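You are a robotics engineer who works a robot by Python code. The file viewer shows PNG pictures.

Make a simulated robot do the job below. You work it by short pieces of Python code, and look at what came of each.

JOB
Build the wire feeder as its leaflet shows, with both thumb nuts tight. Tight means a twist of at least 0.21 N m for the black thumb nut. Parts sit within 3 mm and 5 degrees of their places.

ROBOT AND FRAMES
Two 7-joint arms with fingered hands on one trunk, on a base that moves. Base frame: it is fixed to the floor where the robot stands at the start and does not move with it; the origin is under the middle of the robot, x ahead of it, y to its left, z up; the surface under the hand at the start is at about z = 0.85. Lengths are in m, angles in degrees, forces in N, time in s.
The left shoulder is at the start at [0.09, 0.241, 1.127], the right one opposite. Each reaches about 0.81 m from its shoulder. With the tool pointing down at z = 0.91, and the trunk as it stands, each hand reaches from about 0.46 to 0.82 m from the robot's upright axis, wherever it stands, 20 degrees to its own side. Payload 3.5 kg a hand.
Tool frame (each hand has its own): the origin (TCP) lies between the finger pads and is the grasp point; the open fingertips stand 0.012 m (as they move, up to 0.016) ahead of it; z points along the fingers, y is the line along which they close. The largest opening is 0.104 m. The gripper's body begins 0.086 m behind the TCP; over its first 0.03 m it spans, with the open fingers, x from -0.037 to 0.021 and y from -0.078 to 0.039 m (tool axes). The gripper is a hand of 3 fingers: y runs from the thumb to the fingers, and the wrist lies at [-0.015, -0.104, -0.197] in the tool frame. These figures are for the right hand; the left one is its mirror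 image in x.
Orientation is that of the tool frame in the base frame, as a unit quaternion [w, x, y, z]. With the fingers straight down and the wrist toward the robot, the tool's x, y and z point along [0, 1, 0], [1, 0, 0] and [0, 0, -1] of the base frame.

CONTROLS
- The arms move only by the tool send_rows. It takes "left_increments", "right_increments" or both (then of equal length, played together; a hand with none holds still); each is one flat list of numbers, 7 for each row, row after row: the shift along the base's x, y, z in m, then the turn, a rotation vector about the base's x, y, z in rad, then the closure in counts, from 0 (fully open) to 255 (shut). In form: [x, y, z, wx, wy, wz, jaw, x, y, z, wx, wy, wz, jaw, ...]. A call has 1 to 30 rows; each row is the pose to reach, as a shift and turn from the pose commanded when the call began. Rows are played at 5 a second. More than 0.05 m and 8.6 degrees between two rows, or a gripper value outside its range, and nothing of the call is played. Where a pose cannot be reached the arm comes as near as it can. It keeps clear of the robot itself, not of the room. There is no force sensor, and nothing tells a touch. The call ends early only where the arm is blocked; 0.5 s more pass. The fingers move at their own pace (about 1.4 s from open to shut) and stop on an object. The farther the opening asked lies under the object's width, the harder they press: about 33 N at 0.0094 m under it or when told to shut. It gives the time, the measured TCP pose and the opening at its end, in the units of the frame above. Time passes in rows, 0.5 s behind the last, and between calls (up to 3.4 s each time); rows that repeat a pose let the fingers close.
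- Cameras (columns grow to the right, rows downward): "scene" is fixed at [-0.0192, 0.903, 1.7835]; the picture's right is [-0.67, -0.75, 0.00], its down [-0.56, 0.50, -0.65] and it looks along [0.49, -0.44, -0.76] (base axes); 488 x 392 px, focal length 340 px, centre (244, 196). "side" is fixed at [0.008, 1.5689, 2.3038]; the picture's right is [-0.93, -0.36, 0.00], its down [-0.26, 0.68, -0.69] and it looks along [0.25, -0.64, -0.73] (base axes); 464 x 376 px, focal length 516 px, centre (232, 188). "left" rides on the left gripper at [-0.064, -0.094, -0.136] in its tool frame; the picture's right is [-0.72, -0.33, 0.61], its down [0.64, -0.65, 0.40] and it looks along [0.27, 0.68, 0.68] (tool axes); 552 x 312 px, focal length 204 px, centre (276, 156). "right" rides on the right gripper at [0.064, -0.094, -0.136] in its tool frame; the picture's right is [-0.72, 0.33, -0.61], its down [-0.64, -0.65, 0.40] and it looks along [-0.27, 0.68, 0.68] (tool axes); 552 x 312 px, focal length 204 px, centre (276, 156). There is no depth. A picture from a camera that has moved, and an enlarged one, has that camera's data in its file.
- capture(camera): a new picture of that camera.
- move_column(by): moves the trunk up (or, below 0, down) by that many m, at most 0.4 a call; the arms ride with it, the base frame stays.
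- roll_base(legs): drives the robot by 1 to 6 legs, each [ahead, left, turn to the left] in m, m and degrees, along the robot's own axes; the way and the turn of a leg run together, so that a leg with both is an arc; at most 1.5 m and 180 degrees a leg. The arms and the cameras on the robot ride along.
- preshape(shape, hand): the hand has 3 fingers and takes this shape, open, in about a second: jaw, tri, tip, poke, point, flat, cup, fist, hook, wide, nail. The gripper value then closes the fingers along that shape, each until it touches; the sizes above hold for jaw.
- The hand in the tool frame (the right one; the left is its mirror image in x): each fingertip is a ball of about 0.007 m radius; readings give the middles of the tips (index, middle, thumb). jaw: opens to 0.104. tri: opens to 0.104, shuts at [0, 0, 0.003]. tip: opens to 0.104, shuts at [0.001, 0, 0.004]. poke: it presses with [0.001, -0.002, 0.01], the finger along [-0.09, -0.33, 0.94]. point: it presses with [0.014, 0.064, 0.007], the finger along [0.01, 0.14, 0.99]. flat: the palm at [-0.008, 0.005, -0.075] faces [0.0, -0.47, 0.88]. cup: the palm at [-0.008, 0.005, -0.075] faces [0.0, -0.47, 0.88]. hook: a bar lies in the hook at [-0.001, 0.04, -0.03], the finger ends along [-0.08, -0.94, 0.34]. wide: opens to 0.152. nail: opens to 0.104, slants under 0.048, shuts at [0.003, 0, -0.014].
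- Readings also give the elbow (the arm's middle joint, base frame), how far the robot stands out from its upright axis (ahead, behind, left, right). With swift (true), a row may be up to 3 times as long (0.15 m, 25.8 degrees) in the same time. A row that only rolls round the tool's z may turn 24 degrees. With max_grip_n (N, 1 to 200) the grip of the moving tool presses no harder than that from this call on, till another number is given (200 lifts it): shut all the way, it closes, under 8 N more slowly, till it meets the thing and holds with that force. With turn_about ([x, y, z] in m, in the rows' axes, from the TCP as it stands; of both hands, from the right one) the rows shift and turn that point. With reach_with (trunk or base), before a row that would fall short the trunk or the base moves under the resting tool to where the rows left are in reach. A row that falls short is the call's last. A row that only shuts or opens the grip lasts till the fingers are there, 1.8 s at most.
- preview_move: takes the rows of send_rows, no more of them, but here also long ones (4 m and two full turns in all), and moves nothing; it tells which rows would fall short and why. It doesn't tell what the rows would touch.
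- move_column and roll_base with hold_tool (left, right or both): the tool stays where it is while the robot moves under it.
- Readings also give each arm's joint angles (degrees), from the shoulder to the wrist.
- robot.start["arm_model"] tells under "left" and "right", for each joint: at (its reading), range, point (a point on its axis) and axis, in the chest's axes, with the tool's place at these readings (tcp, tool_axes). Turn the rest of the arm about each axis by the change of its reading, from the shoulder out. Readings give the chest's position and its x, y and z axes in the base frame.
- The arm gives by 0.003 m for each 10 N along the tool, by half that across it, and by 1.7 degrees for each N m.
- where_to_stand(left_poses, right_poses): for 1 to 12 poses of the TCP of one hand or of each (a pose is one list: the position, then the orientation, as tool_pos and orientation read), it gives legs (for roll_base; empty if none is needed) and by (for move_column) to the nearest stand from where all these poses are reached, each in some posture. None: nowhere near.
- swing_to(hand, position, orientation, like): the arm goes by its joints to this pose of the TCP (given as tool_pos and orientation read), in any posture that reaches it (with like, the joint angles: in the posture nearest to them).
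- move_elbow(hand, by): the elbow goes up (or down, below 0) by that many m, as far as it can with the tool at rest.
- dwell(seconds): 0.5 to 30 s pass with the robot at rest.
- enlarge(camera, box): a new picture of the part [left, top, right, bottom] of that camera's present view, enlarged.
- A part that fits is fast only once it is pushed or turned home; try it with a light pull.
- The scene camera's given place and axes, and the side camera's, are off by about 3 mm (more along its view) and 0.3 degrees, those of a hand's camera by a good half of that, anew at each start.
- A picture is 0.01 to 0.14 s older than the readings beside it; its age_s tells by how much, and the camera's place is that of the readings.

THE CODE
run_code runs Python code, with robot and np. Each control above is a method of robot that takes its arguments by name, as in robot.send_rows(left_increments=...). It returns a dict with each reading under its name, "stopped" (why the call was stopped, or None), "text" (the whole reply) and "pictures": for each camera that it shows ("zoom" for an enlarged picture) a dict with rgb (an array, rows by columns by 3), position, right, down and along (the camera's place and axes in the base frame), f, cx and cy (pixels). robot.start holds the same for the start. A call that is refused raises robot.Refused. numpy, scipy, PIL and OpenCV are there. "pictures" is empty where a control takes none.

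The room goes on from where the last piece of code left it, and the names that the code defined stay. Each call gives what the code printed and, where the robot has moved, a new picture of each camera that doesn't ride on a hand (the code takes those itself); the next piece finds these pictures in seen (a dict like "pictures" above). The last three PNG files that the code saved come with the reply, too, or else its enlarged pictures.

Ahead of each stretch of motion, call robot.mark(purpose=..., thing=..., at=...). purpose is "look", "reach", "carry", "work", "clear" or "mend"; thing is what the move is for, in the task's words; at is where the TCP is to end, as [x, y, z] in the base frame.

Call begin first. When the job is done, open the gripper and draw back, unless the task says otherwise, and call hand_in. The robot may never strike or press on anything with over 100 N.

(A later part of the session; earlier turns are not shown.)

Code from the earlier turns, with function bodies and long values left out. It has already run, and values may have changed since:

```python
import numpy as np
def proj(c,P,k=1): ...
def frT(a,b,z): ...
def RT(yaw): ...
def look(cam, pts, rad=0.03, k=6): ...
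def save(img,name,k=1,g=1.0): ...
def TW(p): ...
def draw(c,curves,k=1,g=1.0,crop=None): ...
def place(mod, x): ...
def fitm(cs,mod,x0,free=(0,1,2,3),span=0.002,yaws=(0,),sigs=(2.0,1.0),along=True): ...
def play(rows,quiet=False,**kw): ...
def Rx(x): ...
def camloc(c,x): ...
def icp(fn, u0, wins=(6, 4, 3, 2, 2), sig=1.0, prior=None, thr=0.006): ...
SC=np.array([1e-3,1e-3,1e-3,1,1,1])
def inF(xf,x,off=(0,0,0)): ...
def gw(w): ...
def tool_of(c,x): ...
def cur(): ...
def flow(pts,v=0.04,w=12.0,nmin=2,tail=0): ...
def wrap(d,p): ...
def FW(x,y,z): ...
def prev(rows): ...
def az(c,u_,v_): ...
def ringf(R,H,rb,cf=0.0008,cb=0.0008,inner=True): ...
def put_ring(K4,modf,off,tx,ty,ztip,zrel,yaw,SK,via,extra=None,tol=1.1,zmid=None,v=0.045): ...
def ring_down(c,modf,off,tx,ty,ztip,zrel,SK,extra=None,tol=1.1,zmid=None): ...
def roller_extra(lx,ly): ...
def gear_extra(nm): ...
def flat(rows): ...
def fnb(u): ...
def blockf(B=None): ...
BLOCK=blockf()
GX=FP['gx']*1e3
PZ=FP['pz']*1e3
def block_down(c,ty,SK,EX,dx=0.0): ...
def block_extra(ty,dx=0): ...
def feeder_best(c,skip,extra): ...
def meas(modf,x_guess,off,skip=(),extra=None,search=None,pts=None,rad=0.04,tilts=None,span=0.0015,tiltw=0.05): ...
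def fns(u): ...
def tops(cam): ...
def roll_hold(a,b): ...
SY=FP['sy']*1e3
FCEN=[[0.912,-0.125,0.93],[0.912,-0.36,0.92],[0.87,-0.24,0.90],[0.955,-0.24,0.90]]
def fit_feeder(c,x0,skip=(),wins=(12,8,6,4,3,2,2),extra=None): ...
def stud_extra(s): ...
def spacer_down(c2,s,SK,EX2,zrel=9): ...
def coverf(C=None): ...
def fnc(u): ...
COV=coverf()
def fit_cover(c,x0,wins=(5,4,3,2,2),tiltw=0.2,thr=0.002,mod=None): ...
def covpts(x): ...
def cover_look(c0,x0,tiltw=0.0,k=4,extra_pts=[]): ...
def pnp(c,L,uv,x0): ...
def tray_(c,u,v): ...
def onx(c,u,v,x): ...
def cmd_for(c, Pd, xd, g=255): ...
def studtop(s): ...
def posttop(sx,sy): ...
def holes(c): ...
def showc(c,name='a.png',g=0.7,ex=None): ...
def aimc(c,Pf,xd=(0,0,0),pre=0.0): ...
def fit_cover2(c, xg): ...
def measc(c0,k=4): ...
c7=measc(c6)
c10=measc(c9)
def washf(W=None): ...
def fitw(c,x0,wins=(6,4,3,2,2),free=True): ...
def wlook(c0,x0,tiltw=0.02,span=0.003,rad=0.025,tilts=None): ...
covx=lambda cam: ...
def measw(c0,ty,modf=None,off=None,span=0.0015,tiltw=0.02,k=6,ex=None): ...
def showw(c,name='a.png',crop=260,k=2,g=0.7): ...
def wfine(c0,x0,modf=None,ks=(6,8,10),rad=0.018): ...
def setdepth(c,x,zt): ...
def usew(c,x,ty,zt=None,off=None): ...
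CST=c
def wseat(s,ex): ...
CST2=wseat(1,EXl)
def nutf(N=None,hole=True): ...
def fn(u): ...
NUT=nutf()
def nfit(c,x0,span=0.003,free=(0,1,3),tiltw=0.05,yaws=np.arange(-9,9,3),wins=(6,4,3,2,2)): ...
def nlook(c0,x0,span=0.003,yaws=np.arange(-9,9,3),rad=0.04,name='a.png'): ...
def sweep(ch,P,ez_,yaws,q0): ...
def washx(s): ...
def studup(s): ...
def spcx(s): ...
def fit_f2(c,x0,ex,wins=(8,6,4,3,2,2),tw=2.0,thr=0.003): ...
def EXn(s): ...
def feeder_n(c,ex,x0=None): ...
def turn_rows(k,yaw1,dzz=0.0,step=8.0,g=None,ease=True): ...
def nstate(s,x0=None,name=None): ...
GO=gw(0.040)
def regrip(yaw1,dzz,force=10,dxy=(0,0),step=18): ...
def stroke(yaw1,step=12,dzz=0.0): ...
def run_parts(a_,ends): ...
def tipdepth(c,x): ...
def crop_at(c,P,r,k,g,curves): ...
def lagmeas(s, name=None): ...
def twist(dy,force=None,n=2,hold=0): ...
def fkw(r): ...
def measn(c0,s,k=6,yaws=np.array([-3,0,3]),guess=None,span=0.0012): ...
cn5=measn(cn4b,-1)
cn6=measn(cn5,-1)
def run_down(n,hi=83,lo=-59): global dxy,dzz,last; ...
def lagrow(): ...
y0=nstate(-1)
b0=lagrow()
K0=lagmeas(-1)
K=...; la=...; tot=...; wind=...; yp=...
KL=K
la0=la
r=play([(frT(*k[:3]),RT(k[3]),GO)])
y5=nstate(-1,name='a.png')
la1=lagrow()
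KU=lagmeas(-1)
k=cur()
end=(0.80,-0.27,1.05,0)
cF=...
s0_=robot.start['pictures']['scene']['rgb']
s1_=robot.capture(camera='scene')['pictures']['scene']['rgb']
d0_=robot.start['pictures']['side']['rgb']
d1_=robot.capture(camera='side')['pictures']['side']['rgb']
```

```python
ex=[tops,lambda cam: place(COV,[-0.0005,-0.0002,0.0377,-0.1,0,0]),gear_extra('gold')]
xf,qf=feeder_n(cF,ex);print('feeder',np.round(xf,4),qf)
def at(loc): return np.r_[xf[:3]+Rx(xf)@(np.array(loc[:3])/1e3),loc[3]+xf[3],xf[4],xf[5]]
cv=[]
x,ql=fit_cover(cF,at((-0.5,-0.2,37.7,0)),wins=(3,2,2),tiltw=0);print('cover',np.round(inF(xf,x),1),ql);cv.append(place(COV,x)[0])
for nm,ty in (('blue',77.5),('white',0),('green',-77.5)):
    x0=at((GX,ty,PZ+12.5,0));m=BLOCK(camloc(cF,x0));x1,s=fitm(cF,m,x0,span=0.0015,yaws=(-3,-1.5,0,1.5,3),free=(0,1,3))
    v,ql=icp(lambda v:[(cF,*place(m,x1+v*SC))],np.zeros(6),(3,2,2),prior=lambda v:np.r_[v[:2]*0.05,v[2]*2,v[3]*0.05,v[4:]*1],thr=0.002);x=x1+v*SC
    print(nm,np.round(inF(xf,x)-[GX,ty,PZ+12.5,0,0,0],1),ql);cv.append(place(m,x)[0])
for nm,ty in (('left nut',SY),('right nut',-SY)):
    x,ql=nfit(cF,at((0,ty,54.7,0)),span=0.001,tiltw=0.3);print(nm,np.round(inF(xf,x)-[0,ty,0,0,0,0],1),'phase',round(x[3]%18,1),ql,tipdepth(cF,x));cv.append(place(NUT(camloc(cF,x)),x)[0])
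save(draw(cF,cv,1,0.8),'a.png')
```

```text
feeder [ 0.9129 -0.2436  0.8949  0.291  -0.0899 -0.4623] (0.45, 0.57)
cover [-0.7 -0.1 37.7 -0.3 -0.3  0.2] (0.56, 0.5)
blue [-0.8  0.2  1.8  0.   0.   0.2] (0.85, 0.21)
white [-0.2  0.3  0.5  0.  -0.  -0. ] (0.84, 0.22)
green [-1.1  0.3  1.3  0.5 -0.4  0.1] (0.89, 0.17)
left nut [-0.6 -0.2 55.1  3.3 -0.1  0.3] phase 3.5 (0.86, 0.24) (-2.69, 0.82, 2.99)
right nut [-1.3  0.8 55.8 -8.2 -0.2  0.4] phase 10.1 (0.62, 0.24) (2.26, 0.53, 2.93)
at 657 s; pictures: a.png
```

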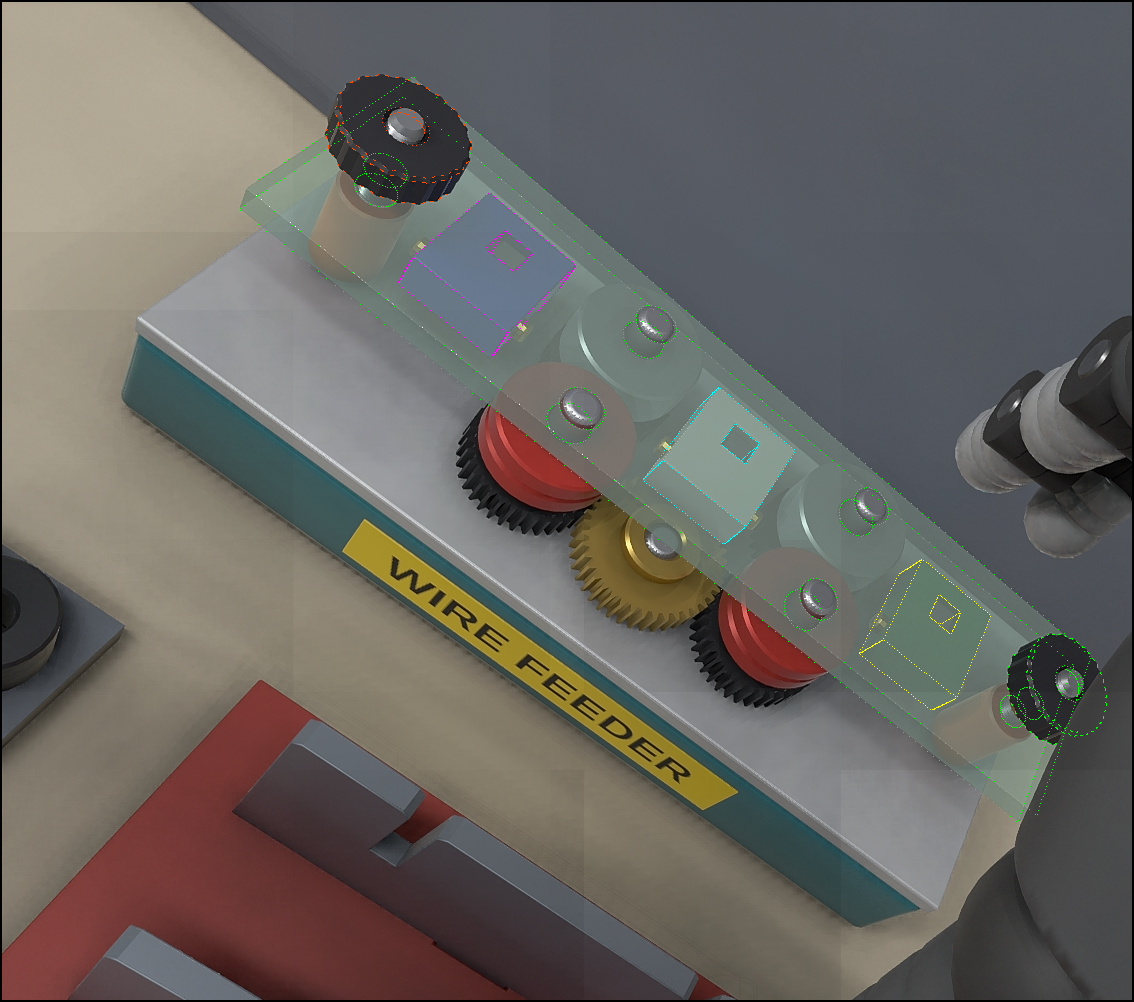

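```python
cF['xf']=xf
def joint(views,ty):
    def pose(c,v):
        f=c['xf'];return np.r_[f[:3]+Rx(f)@(np.array([GX+v[0],ty+v[1],PZ+12.5+v[2]])/1e3),f[3]+v[3],f[4]+v[4],f[5]+v[5]]
    ms=[]
    for c in views:
        m=BLOCK(camloc(c,pose(c,np.zeros(6))));uv=proj(c,TW(place(m,pose(c,np.zeros(6)))[0]));H_,W_=c['rgb'].shape[:2]
        ok=(uv[:,0]>15)&(uv[:,0]<W_-15)&(uv[:,1]>15)&(uv[:,1]<H_-15);ms.append((m[0][ok],m[1][ok]))
    return icp(lambda v:[(c,*place(m,pose(c,v))) for c,m in zip(views,ms) if len(m[0])>20],np.zeros(6),(10,7,5,3,2,2),prior=lambda v:v*0.05,thr=0.002)
print('blue',joint([cF,c10,c7,cn6],77.5))
print('white',joint([cF,c10,c7,cn6,CST],0))
print('green',joint([cF,CST,CST2,cn5],-77.5))
save(cF['rgb'][150:380,380:600],'a.png',3)
```

```text
blue (array([-0.314 ,  0.2957,  1.2572, -0.1981, -0.3159,  0.0092]), (0.81, 0.25))
white (array([-0.5648,  0.2952,  0.8926, -0.3919, -0.6536,  0.0566]), (0.66, 0.46))
green (array([-0.6082,  0.1643,  0.6148,  0.7219, -0.222 ,  0.0656]), (0.68, 0.38))
at 657 s; pictures: a.png
```

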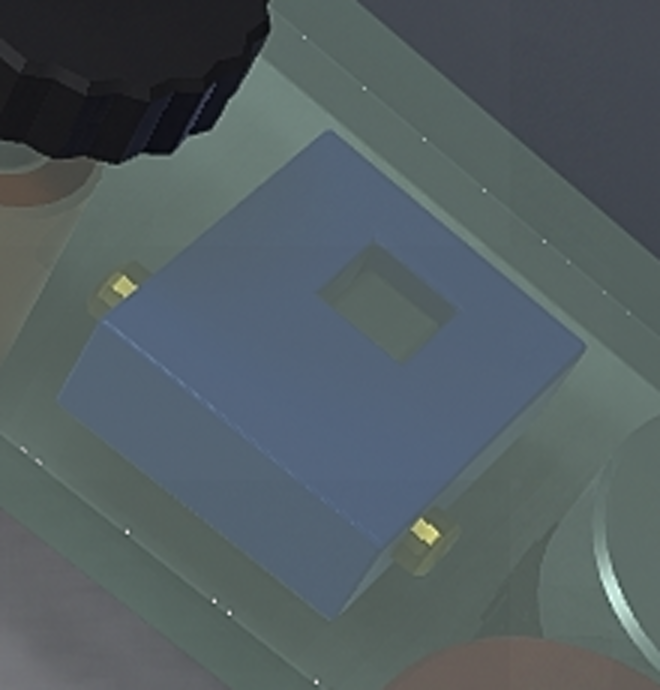

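Request:
hand_in()

```text
Handed in.
```

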